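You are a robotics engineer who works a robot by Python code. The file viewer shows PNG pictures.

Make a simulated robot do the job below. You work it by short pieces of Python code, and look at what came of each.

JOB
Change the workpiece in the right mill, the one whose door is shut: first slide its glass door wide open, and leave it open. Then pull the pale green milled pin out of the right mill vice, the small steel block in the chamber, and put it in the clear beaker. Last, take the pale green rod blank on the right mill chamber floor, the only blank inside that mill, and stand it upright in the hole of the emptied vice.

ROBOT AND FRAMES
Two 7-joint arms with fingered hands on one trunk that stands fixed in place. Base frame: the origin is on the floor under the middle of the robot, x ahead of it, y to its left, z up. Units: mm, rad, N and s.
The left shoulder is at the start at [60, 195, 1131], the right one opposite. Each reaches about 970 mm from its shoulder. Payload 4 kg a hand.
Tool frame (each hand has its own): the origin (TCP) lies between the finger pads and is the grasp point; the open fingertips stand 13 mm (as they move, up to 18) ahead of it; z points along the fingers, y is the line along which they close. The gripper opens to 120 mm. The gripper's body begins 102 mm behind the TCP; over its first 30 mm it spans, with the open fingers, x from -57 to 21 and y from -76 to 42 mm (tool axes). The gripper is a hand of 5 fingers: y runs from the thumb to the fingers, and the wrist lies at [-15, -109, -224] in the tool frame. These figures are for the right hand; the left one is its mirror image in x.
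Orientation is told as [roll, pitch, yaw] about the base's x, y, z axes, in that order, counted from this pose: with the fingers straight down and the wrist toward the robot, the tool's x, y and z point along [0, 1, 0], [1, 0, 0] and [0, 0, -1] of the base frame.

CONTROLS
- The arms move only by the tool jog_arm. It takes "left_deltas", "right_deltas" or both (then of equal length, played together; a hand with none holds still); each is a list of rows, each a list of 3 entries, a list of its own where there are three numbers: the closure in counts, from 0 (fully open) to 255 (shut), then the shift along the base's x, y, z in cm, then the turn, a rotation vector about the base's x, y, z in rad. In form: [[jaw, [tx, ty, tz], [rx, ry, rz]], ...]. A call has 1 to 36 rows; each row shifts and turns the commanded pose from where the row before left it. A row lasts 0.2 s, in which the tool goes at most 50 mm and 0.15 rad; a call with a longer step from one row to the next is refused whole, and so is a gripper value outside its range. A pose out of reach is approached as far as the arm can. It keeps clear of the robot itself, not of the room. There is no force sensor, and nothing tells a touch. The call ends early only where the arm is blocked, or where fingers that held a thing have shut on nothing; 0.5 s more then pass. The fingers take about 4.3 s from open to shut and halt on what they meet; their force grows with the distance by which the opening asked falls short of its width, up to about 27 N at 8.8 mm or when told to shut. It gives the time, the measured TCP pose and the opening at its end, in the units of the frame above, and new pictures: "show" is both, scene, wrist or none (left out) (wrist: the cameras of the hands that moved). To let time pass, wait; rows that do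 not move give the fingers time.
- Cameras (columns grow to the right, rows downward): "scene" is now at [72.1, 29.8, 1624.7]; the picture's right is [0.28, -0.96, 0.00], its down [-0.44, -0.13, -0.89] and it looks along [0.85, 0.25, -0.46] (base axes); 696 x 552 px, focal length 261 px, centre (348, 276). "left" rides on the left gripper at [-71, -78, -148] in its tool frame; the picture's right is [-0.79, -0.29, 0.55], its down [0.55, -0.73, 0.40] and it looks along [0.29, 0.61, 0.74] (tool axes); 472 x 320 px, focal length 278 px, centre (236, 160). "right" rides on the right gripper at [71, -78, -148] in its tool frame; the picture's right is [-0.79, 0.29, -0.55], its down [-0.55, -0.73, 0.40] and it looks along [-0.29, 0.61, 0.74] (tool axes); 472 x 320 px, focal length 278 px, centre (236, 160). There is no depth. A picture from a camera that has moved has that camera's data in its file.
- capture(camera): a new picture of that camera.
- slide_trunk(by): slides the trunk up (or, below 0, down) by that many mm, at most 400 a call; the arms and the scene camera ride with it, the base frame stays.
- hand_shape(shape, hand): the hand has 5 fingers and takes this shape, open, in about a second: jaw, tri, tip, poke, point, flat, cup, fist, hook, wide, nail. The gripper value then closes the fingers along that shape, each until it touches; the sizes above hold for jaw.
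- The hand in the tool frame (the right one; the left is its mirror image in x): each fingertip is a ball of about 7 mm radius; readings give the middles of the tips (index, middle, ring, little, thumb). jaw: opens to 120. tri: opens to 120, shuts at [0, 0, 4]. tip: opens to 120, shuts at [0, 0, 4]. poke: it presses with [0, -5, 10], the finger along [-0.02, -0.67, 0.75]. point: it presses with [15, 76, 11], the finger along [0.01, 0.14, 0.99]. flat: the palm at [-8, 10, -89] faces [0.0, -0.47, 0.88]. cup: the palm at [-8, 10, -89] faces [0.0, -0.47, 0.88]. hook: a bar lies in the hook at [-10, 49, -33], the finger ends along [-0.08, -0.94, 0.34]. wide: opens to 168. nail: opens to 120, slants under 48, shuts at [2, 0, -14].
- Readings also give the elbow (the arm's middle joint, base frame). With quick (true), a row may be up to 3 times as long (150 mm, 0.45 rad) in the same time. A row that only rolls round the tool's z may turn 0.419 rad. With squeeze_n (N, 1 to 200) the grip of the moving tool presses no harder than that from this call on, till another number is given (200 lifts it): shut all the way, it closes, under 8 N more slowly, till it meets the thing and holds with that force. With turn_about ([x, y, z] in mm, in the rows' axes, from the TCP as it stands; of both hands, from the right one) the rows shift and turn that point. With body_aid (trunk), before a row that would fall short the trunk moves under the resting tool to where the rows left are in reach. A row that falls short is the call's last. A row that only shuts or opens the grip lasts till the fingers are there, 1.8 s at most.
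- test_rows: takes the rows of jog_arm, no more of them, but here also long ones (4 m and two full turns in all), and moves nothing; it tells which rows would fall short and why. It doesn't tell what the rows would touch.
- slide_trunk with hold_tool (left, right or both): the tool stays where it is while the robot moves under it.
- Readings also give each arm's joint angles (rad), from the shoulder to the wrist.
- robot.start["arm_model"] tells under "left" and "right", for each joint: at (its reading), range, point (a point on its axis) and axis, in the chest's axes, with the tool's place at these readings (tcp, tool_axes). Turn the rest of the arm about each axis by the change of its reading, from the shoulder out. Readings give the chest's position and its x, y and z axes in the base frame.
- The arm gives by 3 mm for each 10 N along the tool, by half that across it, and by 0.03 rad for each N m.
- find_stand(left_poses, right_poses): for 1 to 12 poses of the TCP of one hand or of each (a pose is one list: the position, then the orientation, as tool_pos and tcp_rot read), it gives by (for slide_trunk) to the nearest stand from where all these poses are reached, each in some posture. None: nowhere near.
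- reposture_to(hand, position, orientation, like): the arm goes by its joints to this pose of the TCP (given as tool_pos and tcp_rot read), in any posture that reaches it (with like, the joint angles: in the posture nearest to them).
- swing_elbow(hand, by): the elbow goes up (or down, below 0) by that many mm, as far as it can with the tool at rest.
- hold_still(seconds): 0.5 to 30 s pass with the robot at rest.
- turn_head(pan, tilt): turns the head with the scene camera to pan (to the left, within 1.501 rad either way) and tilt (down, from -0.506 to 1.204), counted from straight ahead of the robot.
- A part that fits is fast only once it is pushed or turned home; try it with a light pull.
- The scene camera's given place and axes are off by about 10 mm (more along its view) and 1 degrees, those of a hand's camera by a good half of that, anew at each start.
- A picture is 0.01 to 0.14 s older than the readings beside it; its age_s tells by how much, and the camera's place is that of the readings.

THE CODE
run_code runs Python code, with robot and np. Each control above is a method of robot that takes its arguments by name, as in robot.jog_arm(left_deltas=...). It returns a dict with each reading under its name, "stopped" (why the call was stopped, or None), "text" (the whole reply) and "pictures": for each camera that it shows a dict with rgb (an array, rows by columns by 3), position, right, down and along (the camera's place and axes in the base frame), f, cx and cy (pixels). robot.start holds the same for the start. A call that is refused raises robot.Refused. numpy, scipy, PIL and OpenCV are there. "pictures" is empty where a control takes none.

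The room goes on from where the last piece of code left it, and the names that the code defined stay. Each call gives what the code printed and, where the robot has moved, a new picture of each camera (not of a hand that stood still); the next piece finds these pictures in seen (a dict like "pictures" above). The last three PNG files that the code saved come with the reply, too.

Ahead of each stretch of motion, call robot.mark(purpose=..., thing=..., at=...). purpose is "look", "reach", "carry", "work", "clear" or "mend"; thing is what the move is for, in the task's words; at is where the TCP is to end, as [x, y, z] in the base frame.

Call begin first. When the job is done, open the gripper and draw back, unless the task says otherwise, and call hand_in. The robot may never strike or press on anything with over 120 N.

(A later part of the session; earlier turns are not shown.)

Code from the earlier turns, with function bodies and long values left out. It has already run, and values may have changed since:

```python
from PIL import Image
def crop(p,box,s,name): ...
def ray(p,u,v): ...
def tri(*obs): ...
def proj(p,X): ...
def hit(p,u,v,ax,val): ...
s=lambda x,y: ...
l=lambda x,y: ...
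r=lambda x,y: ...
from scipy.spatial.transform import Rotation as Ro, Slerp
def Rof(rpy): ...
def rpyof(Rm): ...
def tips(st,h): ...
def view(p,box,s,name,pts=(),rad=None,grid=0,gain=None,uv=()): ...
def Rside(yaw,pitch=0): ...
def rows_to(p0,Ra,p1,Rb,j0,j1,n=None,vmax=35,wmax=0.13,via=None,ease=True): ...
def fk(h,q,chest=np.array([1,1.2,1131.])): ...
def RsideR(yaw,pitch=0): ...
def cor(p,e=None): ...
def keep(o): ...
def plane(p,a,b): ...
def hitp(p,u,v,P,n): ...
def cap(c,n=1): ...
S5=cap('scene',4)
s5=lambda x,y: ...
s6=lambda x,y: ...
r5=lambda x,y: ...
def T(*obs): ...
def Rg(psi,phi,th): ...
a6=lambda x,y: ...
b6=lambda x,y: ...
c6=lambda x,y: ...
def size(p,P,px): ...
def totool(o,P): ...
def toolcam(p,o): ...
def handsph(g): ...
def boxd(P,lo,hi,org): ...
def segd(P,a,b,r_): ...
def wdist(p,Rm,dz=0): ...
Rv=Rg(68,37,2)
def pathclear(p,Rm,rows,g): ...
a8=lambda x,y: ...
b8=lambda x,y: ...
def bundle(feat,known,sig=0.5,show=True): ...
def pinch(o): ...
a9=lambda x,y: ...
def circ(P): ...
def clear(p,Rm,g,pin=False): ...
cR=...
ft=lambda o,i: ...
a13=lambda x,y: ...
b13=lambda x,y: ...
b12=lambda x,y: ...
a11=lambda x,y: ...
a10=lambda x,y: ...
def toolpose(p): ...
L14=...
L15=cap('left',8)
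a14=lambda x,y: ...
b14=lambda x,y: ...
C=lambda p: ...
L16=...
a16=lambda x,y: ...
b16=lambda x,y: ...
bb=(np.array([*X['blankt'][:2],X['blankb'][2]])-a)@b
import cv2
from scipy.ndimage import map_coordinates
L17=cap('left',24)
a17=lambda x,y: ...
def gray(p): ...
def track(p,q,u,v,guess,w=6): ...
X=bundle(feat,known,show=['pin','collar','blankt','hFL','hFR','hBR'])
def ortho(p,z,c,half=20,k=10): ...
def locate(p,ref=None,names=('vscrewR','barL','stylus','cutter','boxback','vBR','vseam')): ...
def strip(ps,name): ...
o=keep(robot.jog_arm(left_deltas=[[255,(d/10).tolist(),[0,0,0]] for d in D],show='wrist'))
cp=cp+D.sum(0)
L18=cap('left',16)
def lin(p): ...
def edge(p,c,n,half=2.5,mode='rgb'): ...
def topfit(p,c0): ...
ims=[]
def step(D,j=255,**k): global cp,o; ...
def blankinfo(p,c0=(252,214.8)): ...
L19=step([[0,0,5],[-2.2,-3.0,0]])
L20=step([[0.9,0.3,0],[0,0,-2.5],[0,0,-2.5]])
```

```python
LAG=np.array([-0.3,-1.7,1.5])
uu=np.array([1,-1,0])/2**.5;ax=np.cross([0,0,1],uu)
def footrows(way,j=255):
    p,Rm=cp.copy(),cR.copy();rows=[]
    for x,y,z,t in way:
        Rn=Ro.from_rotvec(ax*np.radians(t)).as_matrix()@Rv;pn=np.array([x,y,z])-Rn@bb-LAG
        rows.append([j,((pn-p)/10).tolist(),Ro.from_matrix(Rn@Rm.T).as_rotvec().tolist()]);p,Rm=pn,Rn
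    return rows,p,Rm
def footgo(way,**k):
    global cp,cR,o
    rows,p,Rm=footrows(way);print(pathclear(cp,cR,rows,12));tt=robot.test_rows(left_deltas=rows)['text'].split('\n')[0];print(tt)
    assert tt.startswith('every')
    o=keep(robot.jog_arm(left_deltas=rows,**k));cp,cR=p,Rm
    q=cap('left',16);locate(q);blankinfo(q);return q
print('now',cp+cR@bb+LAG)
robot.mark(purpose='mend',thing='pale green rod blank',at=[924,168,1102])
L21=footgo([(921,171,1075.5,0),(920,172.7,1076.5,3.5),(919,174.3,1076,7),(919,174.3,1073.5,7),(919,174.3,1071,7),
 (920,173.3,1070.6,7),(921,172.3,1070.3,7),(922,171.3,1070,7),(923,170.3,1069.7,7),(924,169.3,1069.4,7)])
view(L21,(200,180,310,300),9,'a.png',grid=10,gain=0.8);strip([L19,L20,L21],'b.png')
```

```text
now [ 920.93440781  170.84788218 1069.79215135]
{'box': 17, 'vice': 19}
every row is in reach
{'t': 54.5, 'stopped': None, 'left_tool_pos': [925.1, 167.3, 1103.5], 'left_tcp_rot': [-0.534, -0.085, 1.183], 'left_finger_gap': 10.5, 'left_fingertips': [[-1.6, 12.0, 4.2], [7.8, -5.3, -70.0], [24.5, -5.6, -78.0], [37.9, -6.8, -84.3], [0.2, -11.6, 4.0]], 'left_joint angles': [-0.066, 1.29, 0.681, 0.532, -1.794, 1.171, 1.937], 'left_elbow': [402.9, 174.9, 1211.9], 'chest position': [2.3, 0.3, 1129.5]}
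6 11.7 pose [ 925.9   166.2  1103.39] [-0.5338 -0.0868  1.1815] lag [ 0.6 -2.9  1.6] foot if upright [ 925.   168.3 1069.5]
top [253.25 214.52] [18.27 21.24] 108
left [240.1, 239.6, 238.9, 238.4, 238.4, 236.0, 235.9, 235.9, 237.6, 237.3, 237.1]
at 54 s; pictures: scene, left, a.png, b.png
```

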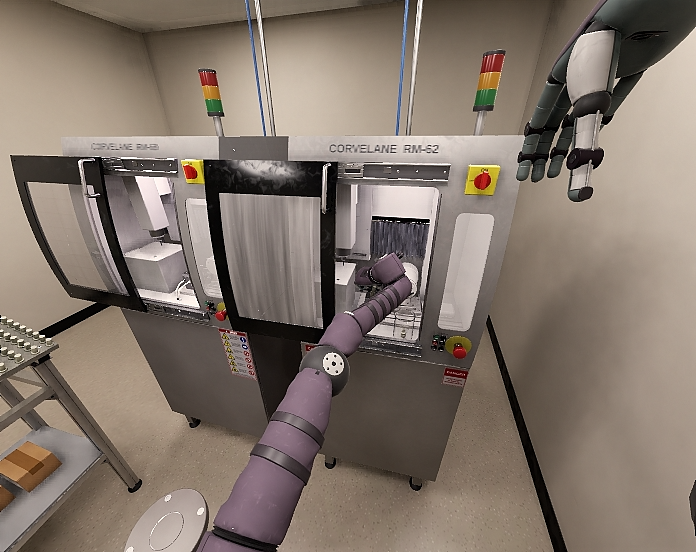

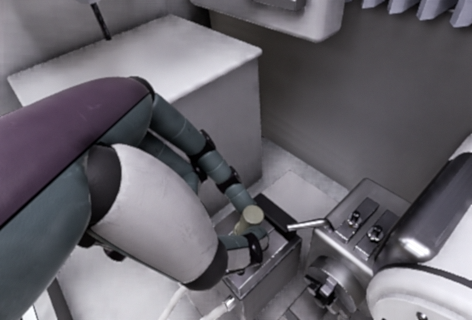

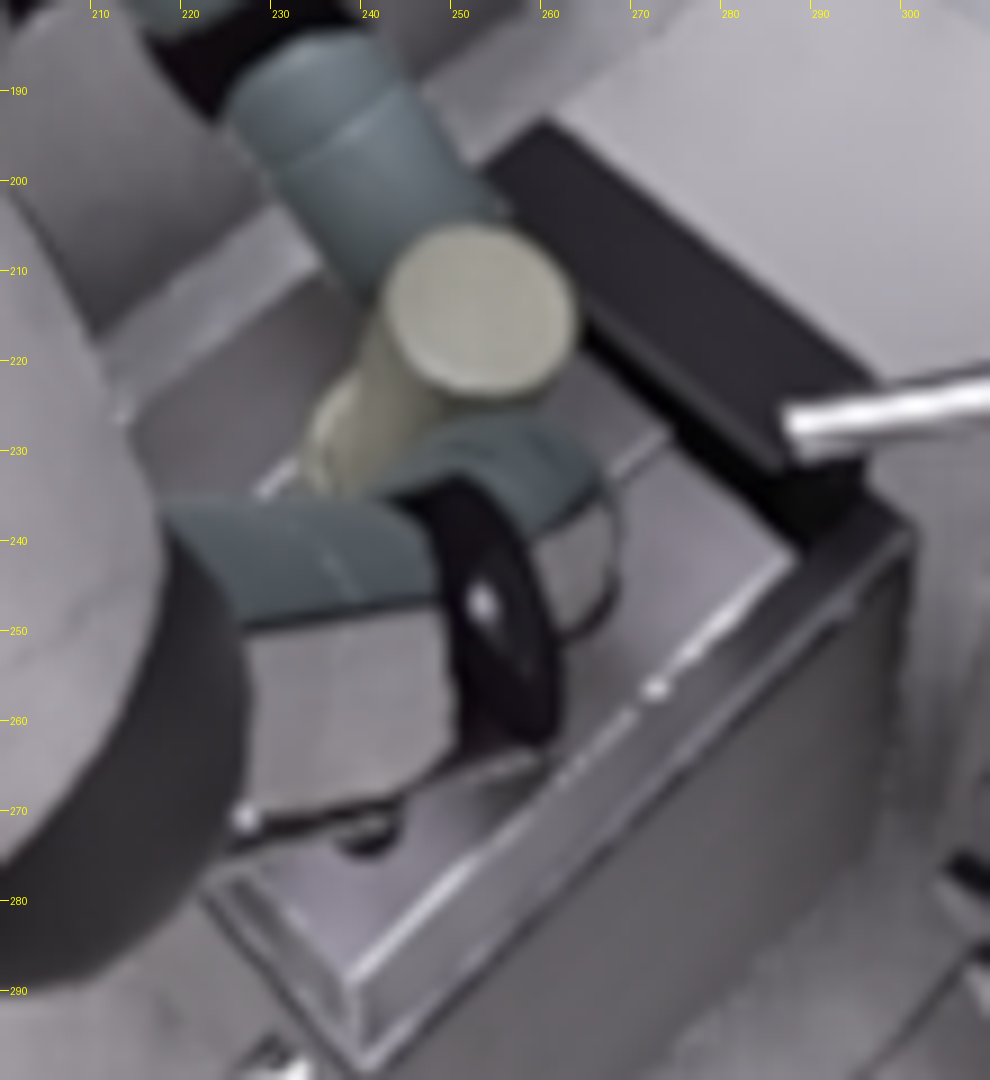

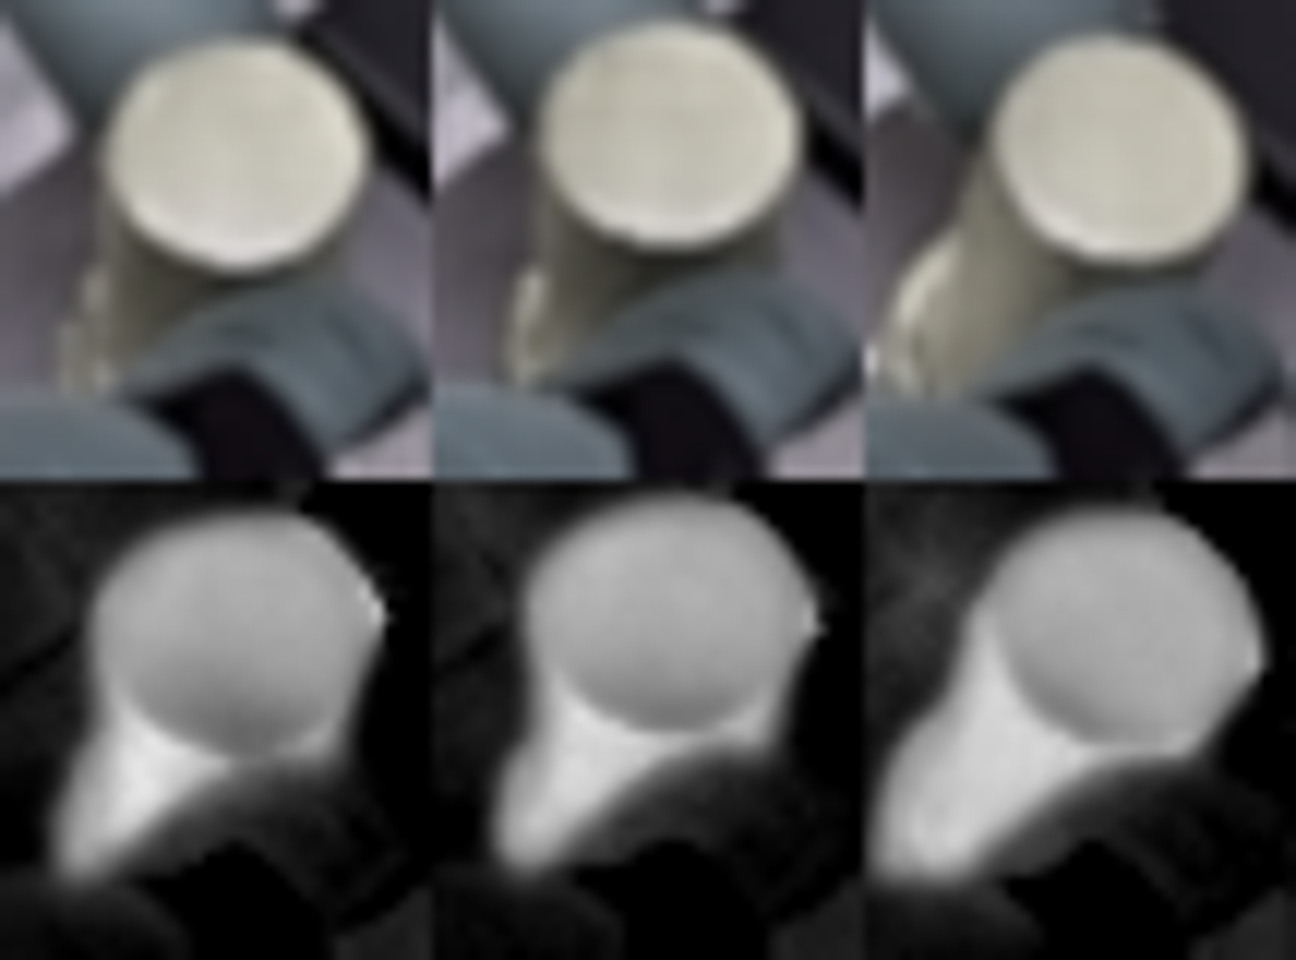

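```python
pcv=np.array([0.2,-0.3,4.])
Rv2=Rg(68,47.5,2)
print('pinch now',cp+cR@pcv+LAG)
pn=np.array([921.0,171.0,1099.3])-Rv2@pcv-LAG
rows=rows_to(cp,cR,pn,Rv2,255,255,n=7,ease=False)
print(pathclear(cp,cR,rows,12),clear(pn-[0,0,18],Rv2,26));tt=robot.test_rows(left_deltas=rows)['text'].split('\n')[0];print(tt)
if tt.startswith('every'):
    robot.mark(purpose='carry',thing='pale green rod blank',at=(pn-[0,0,13]).round().tolist())
    o=keep(robot.jog_arm(left_deltas=rows));cp,cR=pn.copy(),Rv2.copy()
    L22=cap('left',16);locate(L22);blankinfo(L22,(253,214.5))
    view(L22,(200,180,310,300),9,'a.png',grid=10,gain=0.8);strip([L20,L21,L22],'b.png')
```

```text
pinch now [ 926.67170777  166.65209686 1099.74269048]
{'box': 10, 'vice': 19} {'box': 10, 'vice': 1}
every row is in reach
{'t': 56.4, 'stopped': None, 'left_tool_pos': [918.3, 173.0, 1102.7], 'left_tcp_rot': [-0.829, -0.03, 1.188], 'left_finger_gap': 10.5, 'left_fingertips': [[-1.6, 12.0, 4.2], [7.8, -5.3, -70.0], [24.5, -5.6, -78.0], [37.9, -6.8, -84.3], [0.2, -11.6, 4.0]], 'left_joint angles': [0.23, 1.072, 0.733, 1.171, -2.087, 0.998, 2.55], 'left_elbow': [377.2, 288.6, 1249.1], 'chest position': [2.1, 0.7, 1129.8]}
3 1.7 pose [ 919.97  171.33 1101.2 ] [-0.8294 -0.0307  1.1881] lag [ 1.2 -2.6  0.5] foot if upright [ 927.6  167.9 1068.3]
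top [253.66 214.23] [17.67 21.59] 113
left [240.2, 239.7, 239.3, 239.2, 239.3, 236.0, 241.7, 238.1, 238.2, 235.9, 235.8]
at 56 s; pictures: scene, left, a.png, b.png
```

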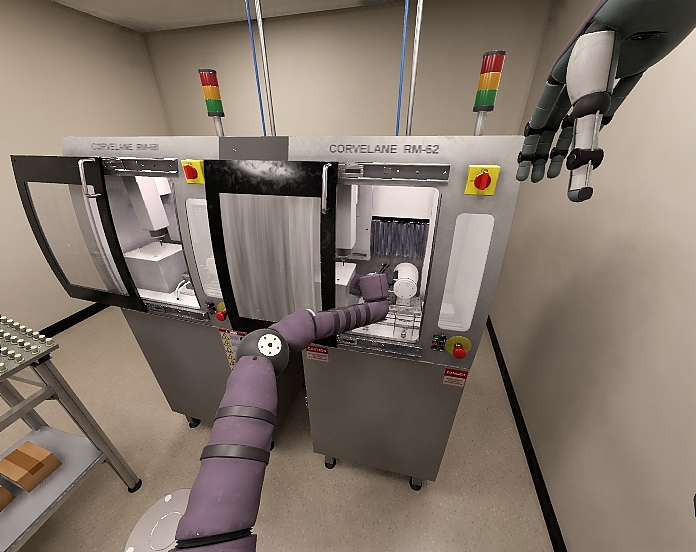

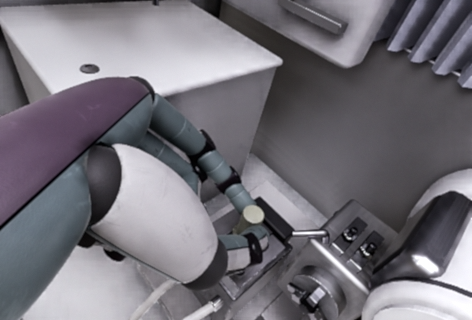

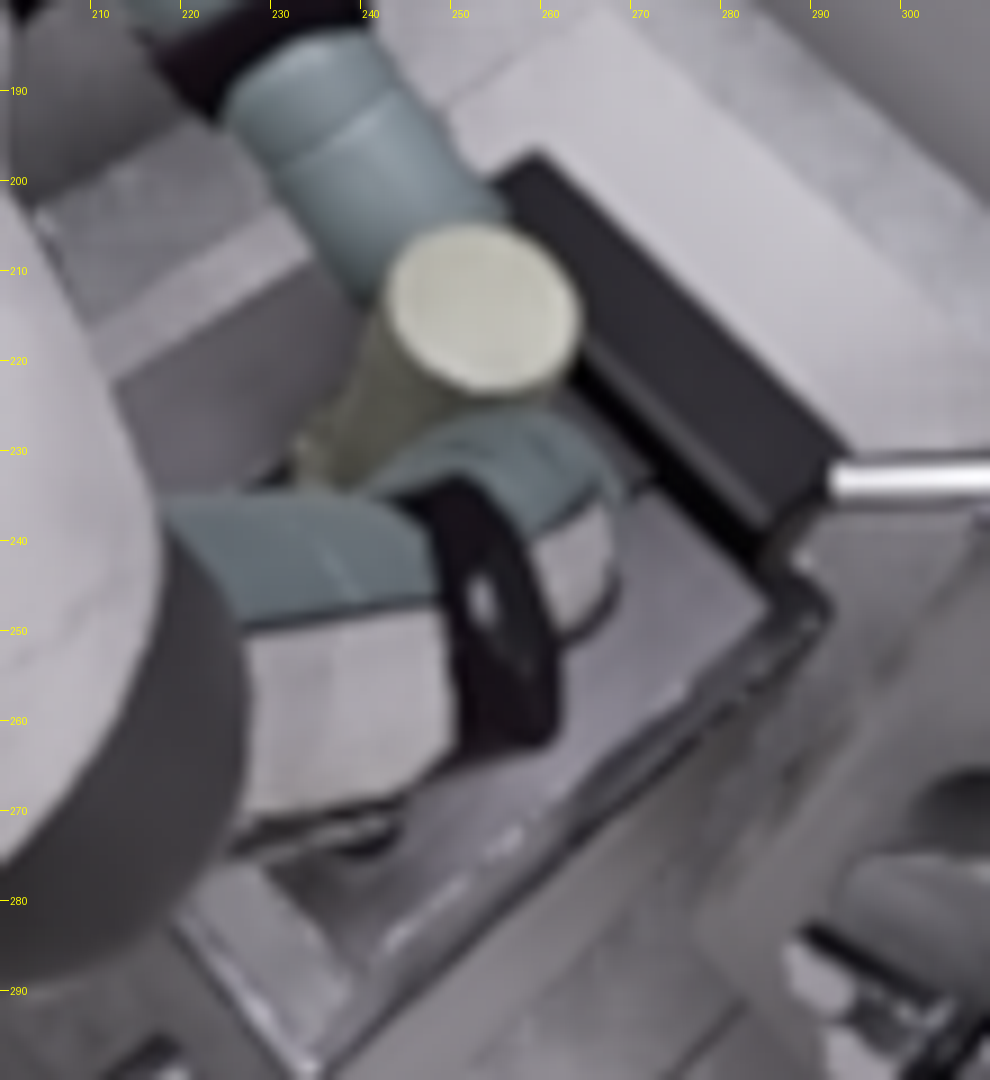

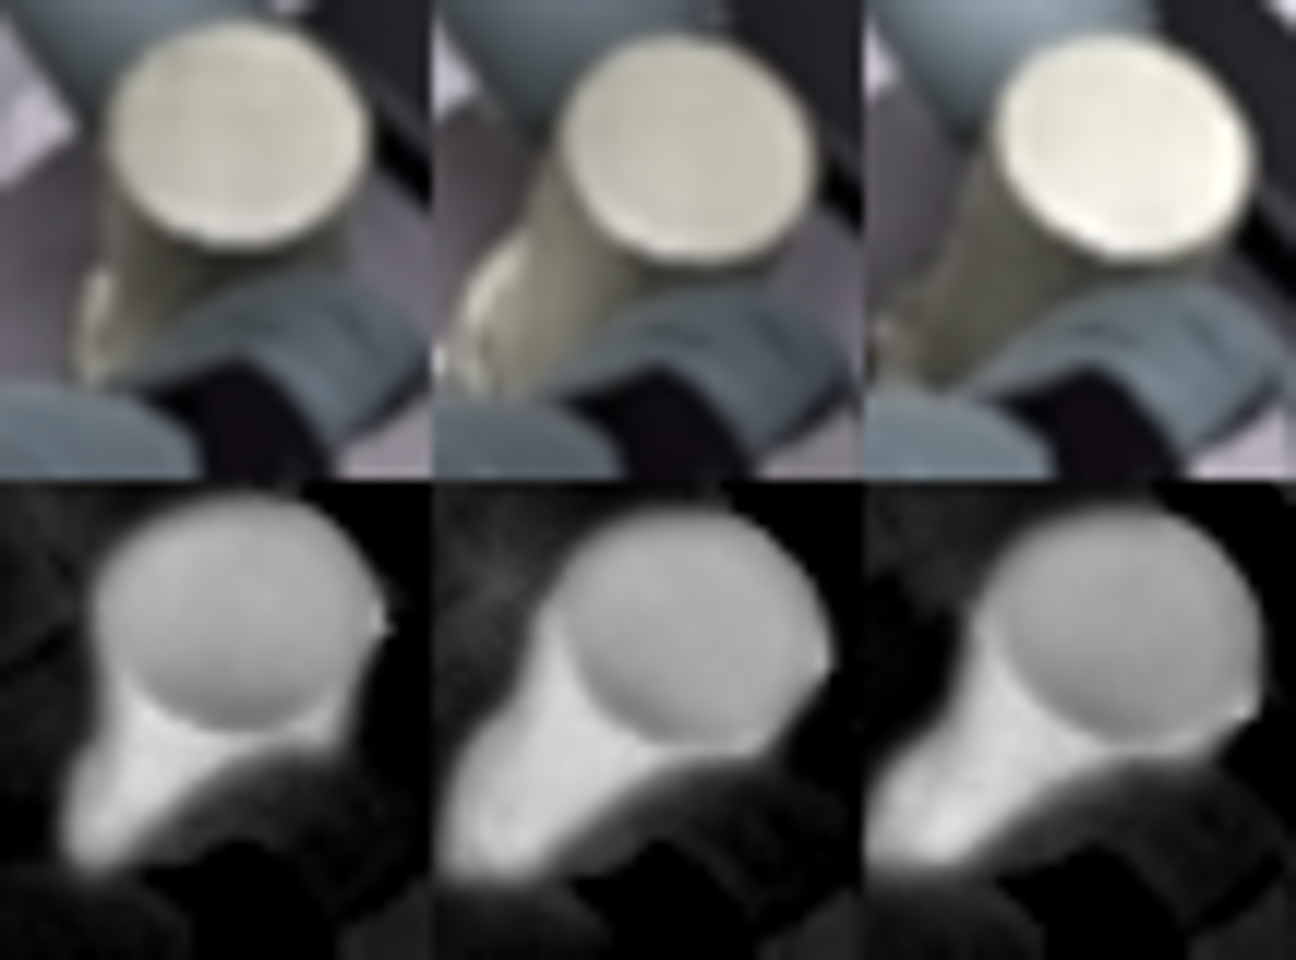

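```python
D=np.array([[-1.3,0.3,-1],[-0.3,0.1,-3],[0,0,-3],[0,0,-3],[0,0,-3]])
o=keep(robot.jog_arm(left_deltas=[[255,(d/10).tolist(),[0,0,0]] for d in D]));cp=cp+D.sum(0)
L23=cap('left',16);print('lag',np.array(o['left_tool_pos'])-cp,'pinch',pinch(o));blankinfo(L23,(253,214.5))
view(L23,(200,170,310,290),9,'a.png',grid=10,gain=0.8)
```

```text
{'t': 57.7, 'stopped': None, 'left_tool_pos': [917.0, 173.0, 1091.8], 'left_tcp_rot': [-0.833, -0.035, 1.19], 'left_finger_gap': 11.4, 'left_fingertips': [[1.3, 12.8, 4.9], [7.8, -5.3, -70.0], [24.5, -5.6, -78.0], [37.9, -6.8, -84.3], [-2.1, -11.3, 2.9]], 'left_joint angles': [0.244, 1.072, 0.723, 1.197, -2.112, 0.993, 2.588], 'left_elbow': [380.9, 295.4, 1244.5], 'chest position': [1.8, 0.6, 1129.9]}
lag [-0.16596891 -1.33991034  4.14144988] pinch [ 920.23773467  172.59891658 1089.50028125]
top [253.27 212.76] [18.6  21.15] 100
left [240.0, 239.7, 239.3, 239.3, 238.9, 238.6, 238.8, 238.4, 238.0, 236.7, 237.1]
at 58 s; pictures: scene, left, a.png
```

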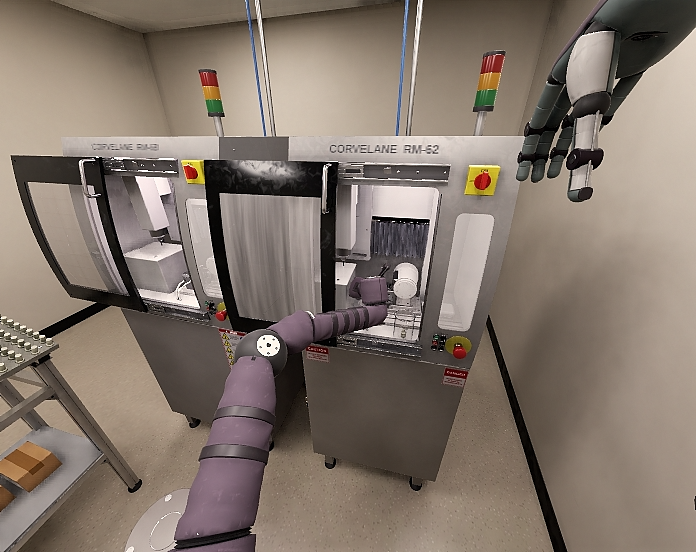

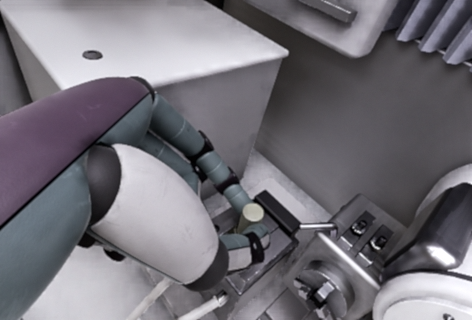

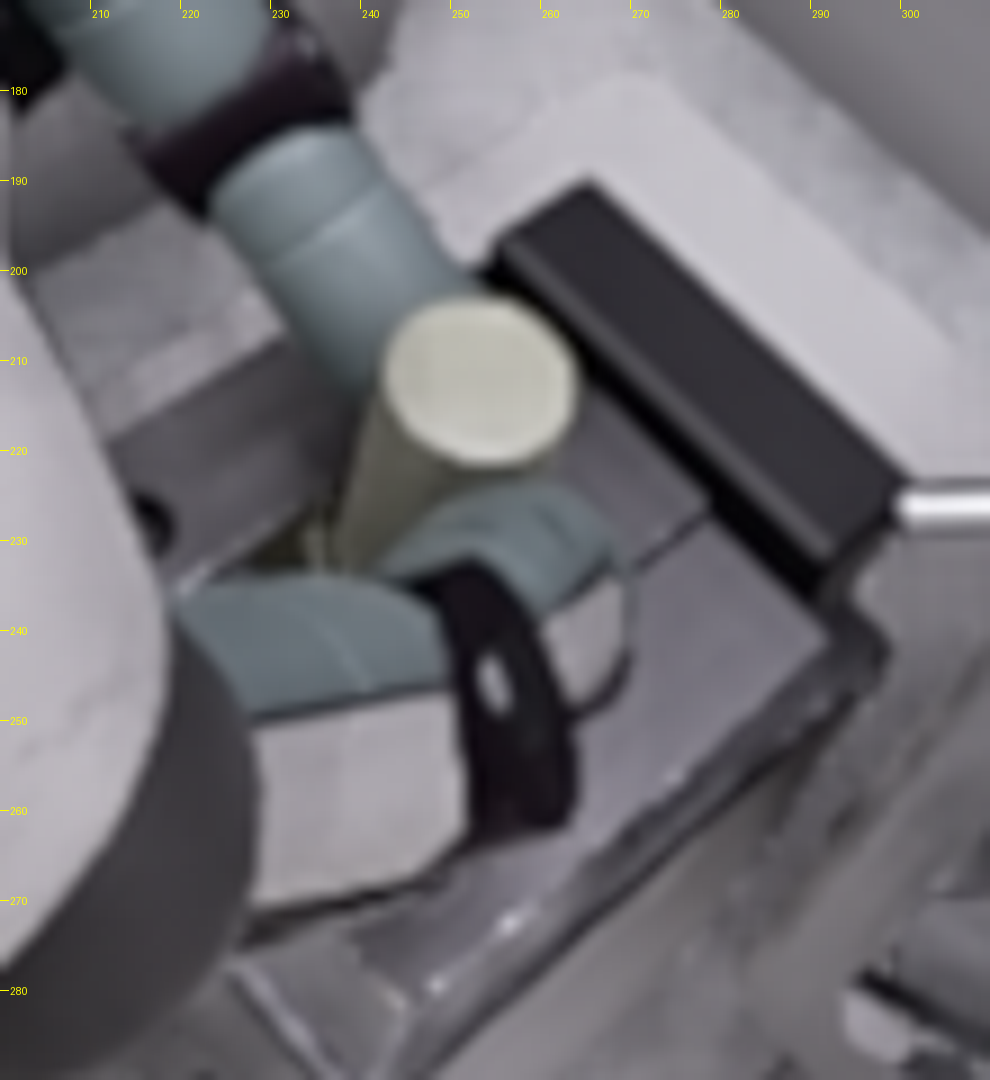

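```python
robot.mark(purpose='clear',thing='pale green rod blank',at=[640,140,1200])
o=keep(robot.jog_arm(left_deltas=[[200,[0,0,0.2],[0,0,0]],[200,[0,0,0],[0,0,0]]]));cp=cp+[0,0,2]
L24=cap('left',16);print('lag',np.array(o['left_tool_pos'])-cp,'pinch',pinch(o))
view(cor(L24),(200,170,310,290),9,'a.png',grid=10,gain=0.8,pts=[X[k] for k in ('pin','collar','hFL','hBR','hFR','vscrewL','vscrewR','barL','vBR','vseam','stylus')])
```

```text
{'t': 58.6, 'stopped': None, 'left_tool_pos': [916.5, 172.4, 1091.8], 'left_tcp_rot': [-0.832, -0.032, 1.187], 'left_finger_gap': 25.7, 'left_fingertips': [[-0.9, 19.4, 5.3], [8.0, -5.5, -63.9], [23.6, -8.7, -72.6], [36.4, -9.2, -78.6], [-0.8, -19.6, 2.5]], 'left_joint angles': [0.241, 1.075, 0.723, 1.194, -2.107, 0.993, 2.581], 'left_elbow': [381.1, 291.0, 1245.2], 'chest position': [2.2, 0.6, 1129.7]}
lag [-0.66596891 -1.93991034  2.14144988] pinch [ 919.6906949   171.0726745  1089.79995673]
at 59 s; pictures: scene, left, a.png
```

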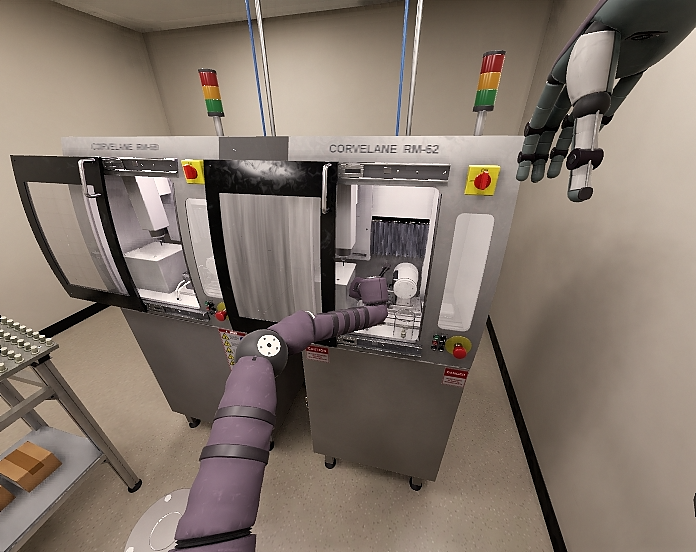

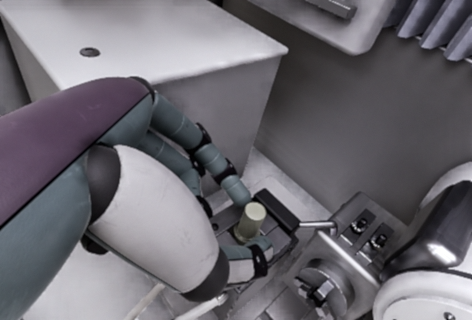

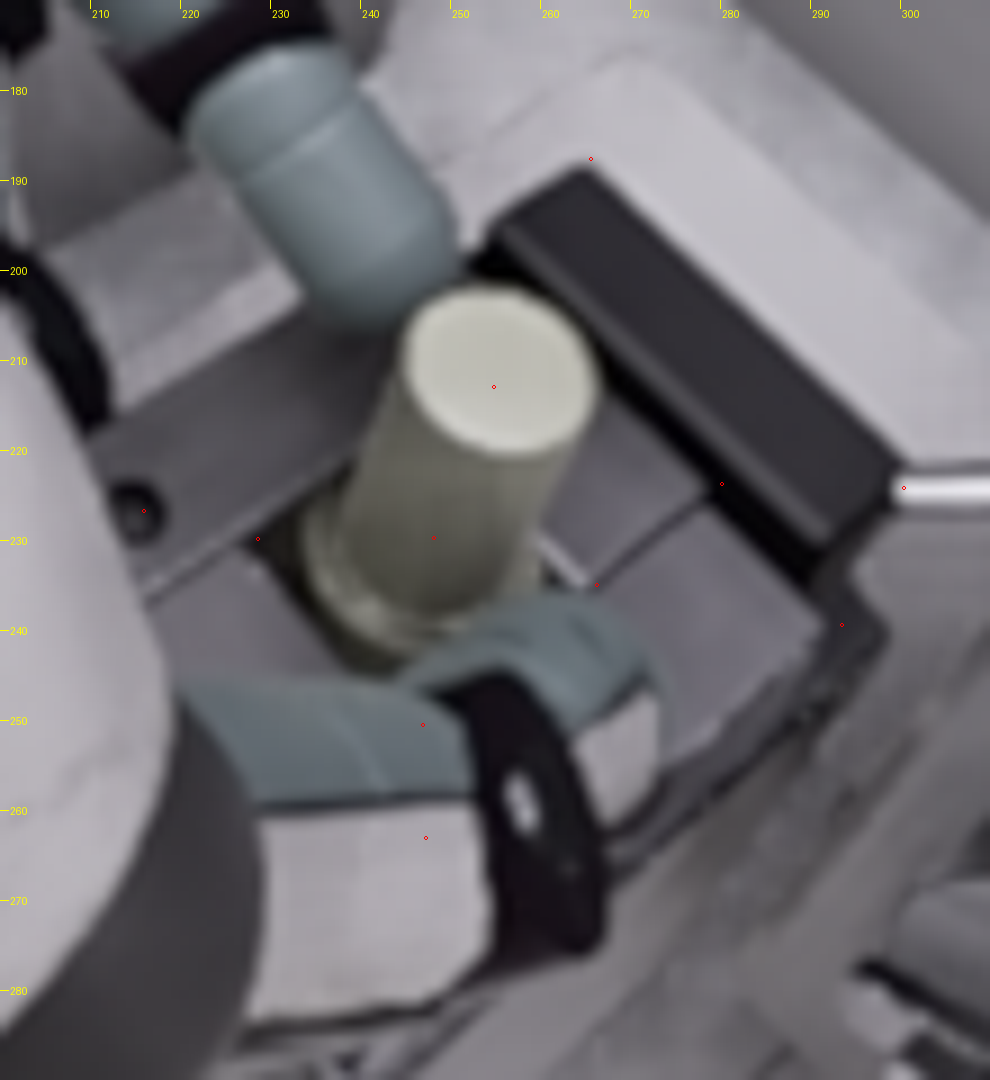

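```python
pe=np.array([650,140,1200.]);Re2=Rg(58,36,3)
r1=[[200,[-0.2,0,0.7],[0,0,0]],[200,[-0.5,-0.1,1.2],[0,0,0]],[200,[-1.0,-0.2,1.5],[0,0,0]]]
p_=cp+[-17,-3,34]
rows=r1+rows_to(p_,cR,pe,Re2,200,120,vmax=30,via=[p_+[-50,-25,45]])
print(len(rows),pathclear(cp,cR,rows,30));tt=robot.test_rows(left_deltas=rows)['text'].split('\n')[0];print(tt)
if tt.startswith('every'):
    robot.mark(purpose='clear',thing='pale green rod blank',at=pe.tolist())
    o=keep(robot.jog_arm(left_deltas=rows,show='both'));cp,cR=pe.copy(),Re2.copy()
    L25=cap('left',8);S25=cap('scene',4);R25=cap('right',4)
    view(cor(L25),(260,90,472,300),5,'a.png',grid=10,pts=[X['pin'],X['collar'],X['vscrewL'],[828,37,1071]])
    view(R25,(20,0,300,200),4,'b.png',grid=10)
    Image.fromarray(np.concatenate([np.asarray(p['rgb'])[140:380,190:520] for p in (S5,S25)],0).astype(np.uint8)).resize((825,1200),Image.BICUBIC).save('c.png')
```

```text
18 {'box': 10, 'vice': 15}
every row is in reach
{'t': 62.8, 'stopped': None, 'left_tool_pos': [649.9, 138.5, 1200.3], 'left_tcp_rot': [-0.634, -0.05, 1.011], 'left_finger_gap': 63.5, 'left_fingertips': [[-0.3, 38.5, 5.4], [7.6, -7.8, -55.9], [23.4, -10.4, -64.7], [37.3, -9.1, -74.1], [0.3, -40.4, 4.4]], 'left_joint angles': [0.585, 0.316, 1.089, 2.096, -1.66, 1.056, 2.545], 'left_elbow': [180.4, 346.5, 1424.8], 'chest position': [2.2, 1.2, 1129.3]}
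at 63 s; pictures: scene, left, a.png, b.png, c.png
```

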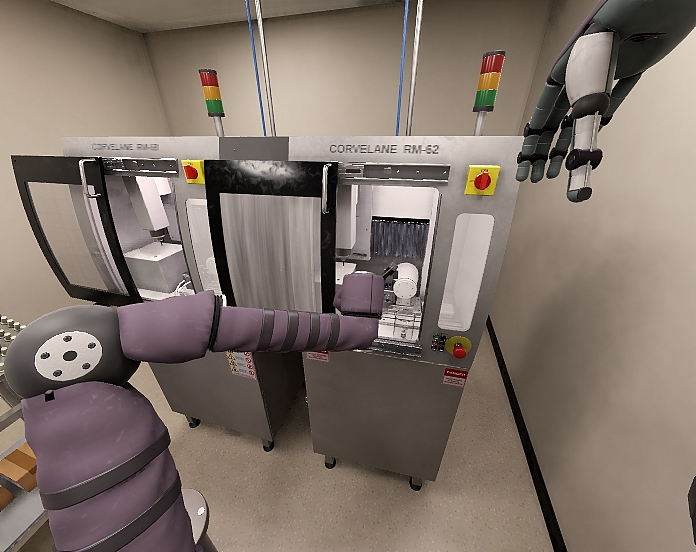

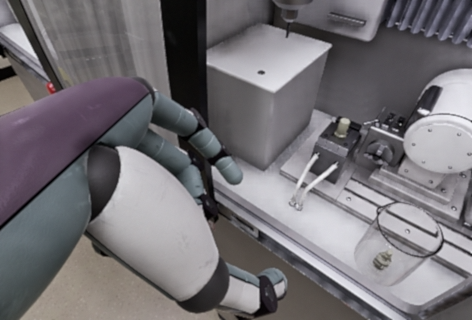

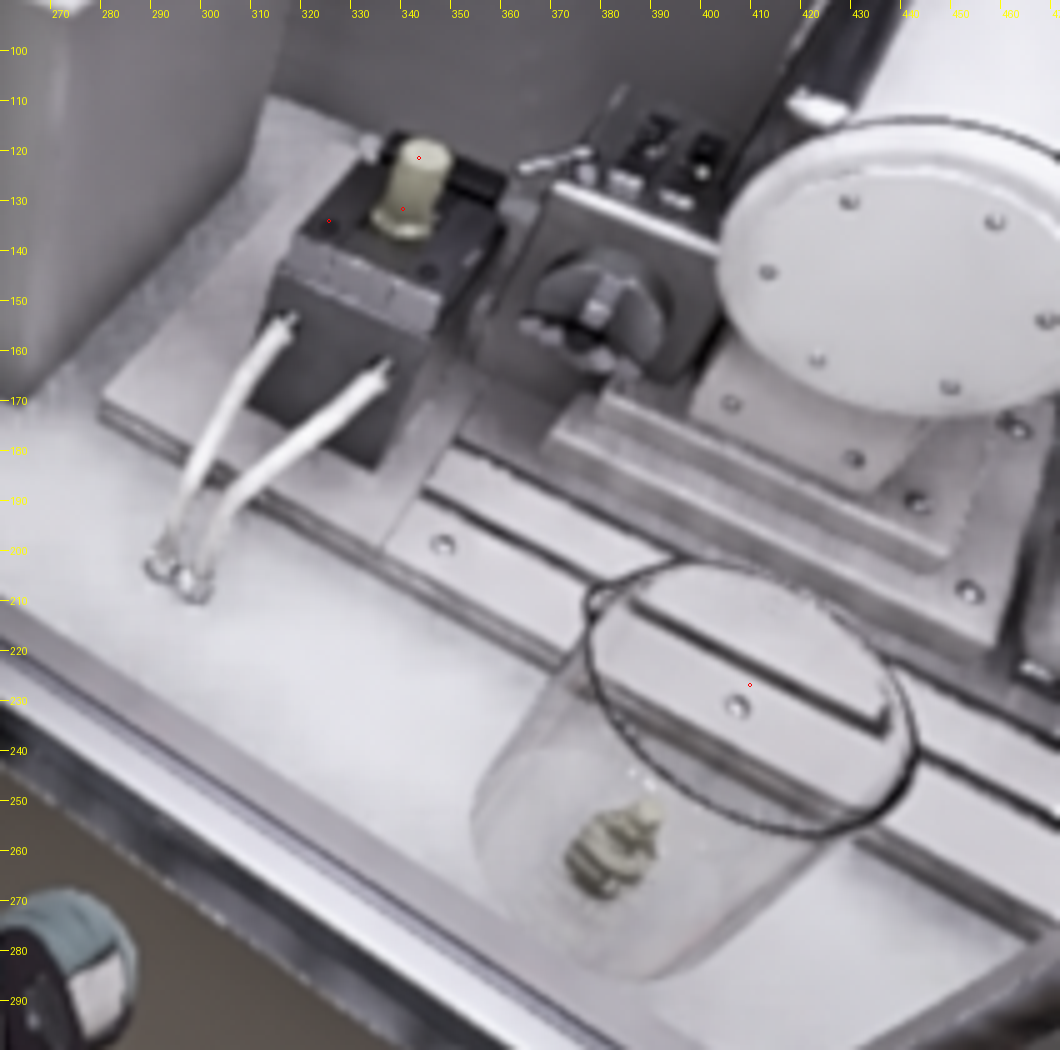

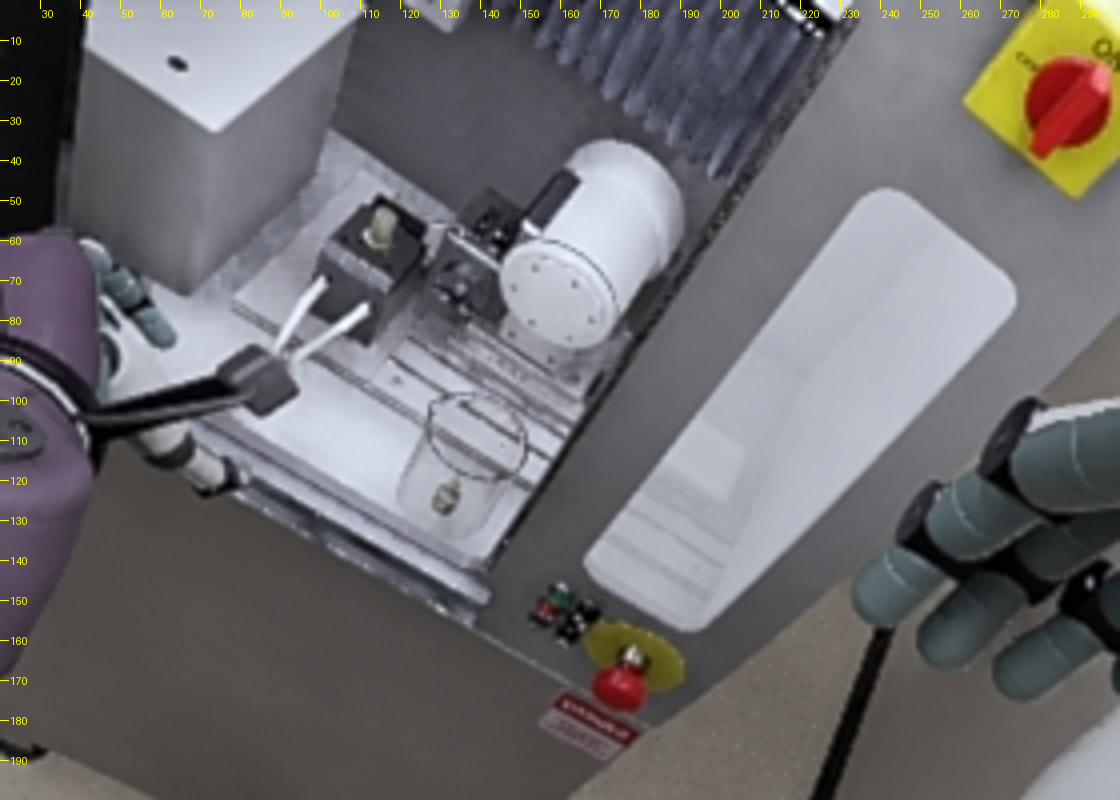

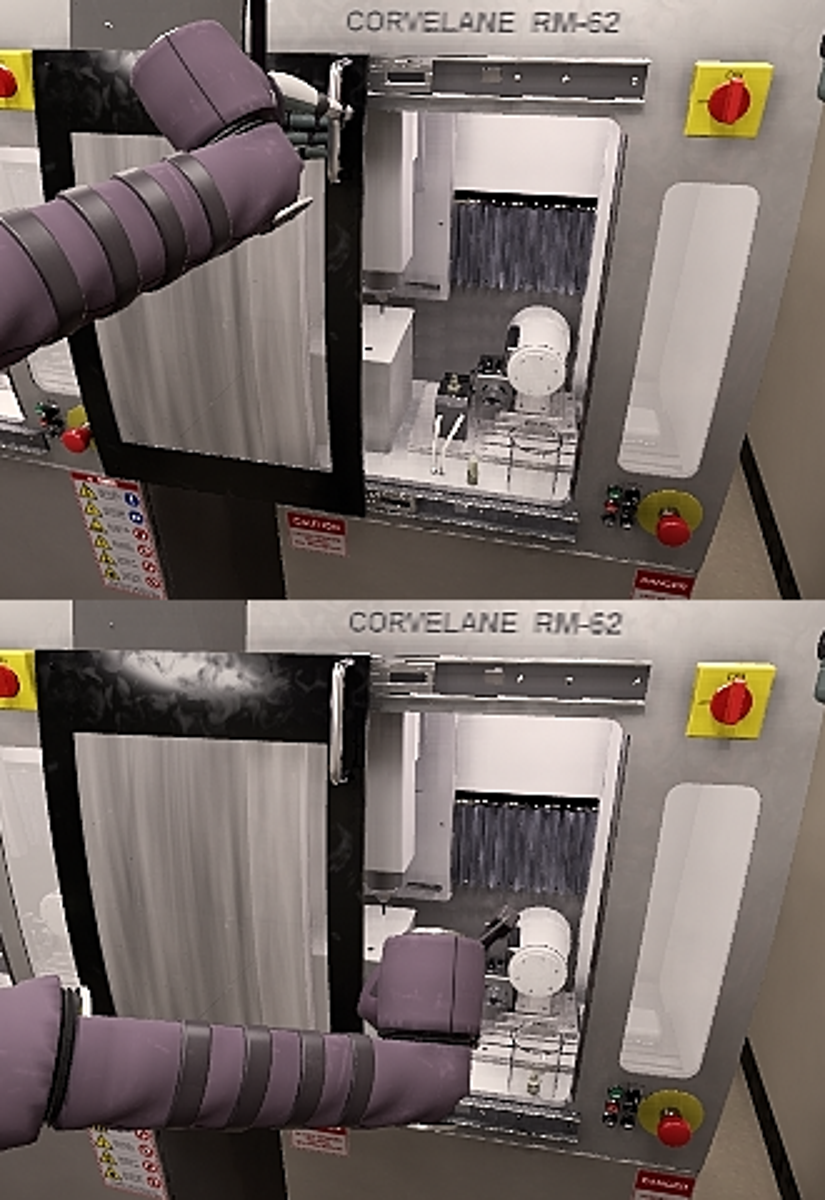

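Request:
hand_in()

```text
Handed in.
```

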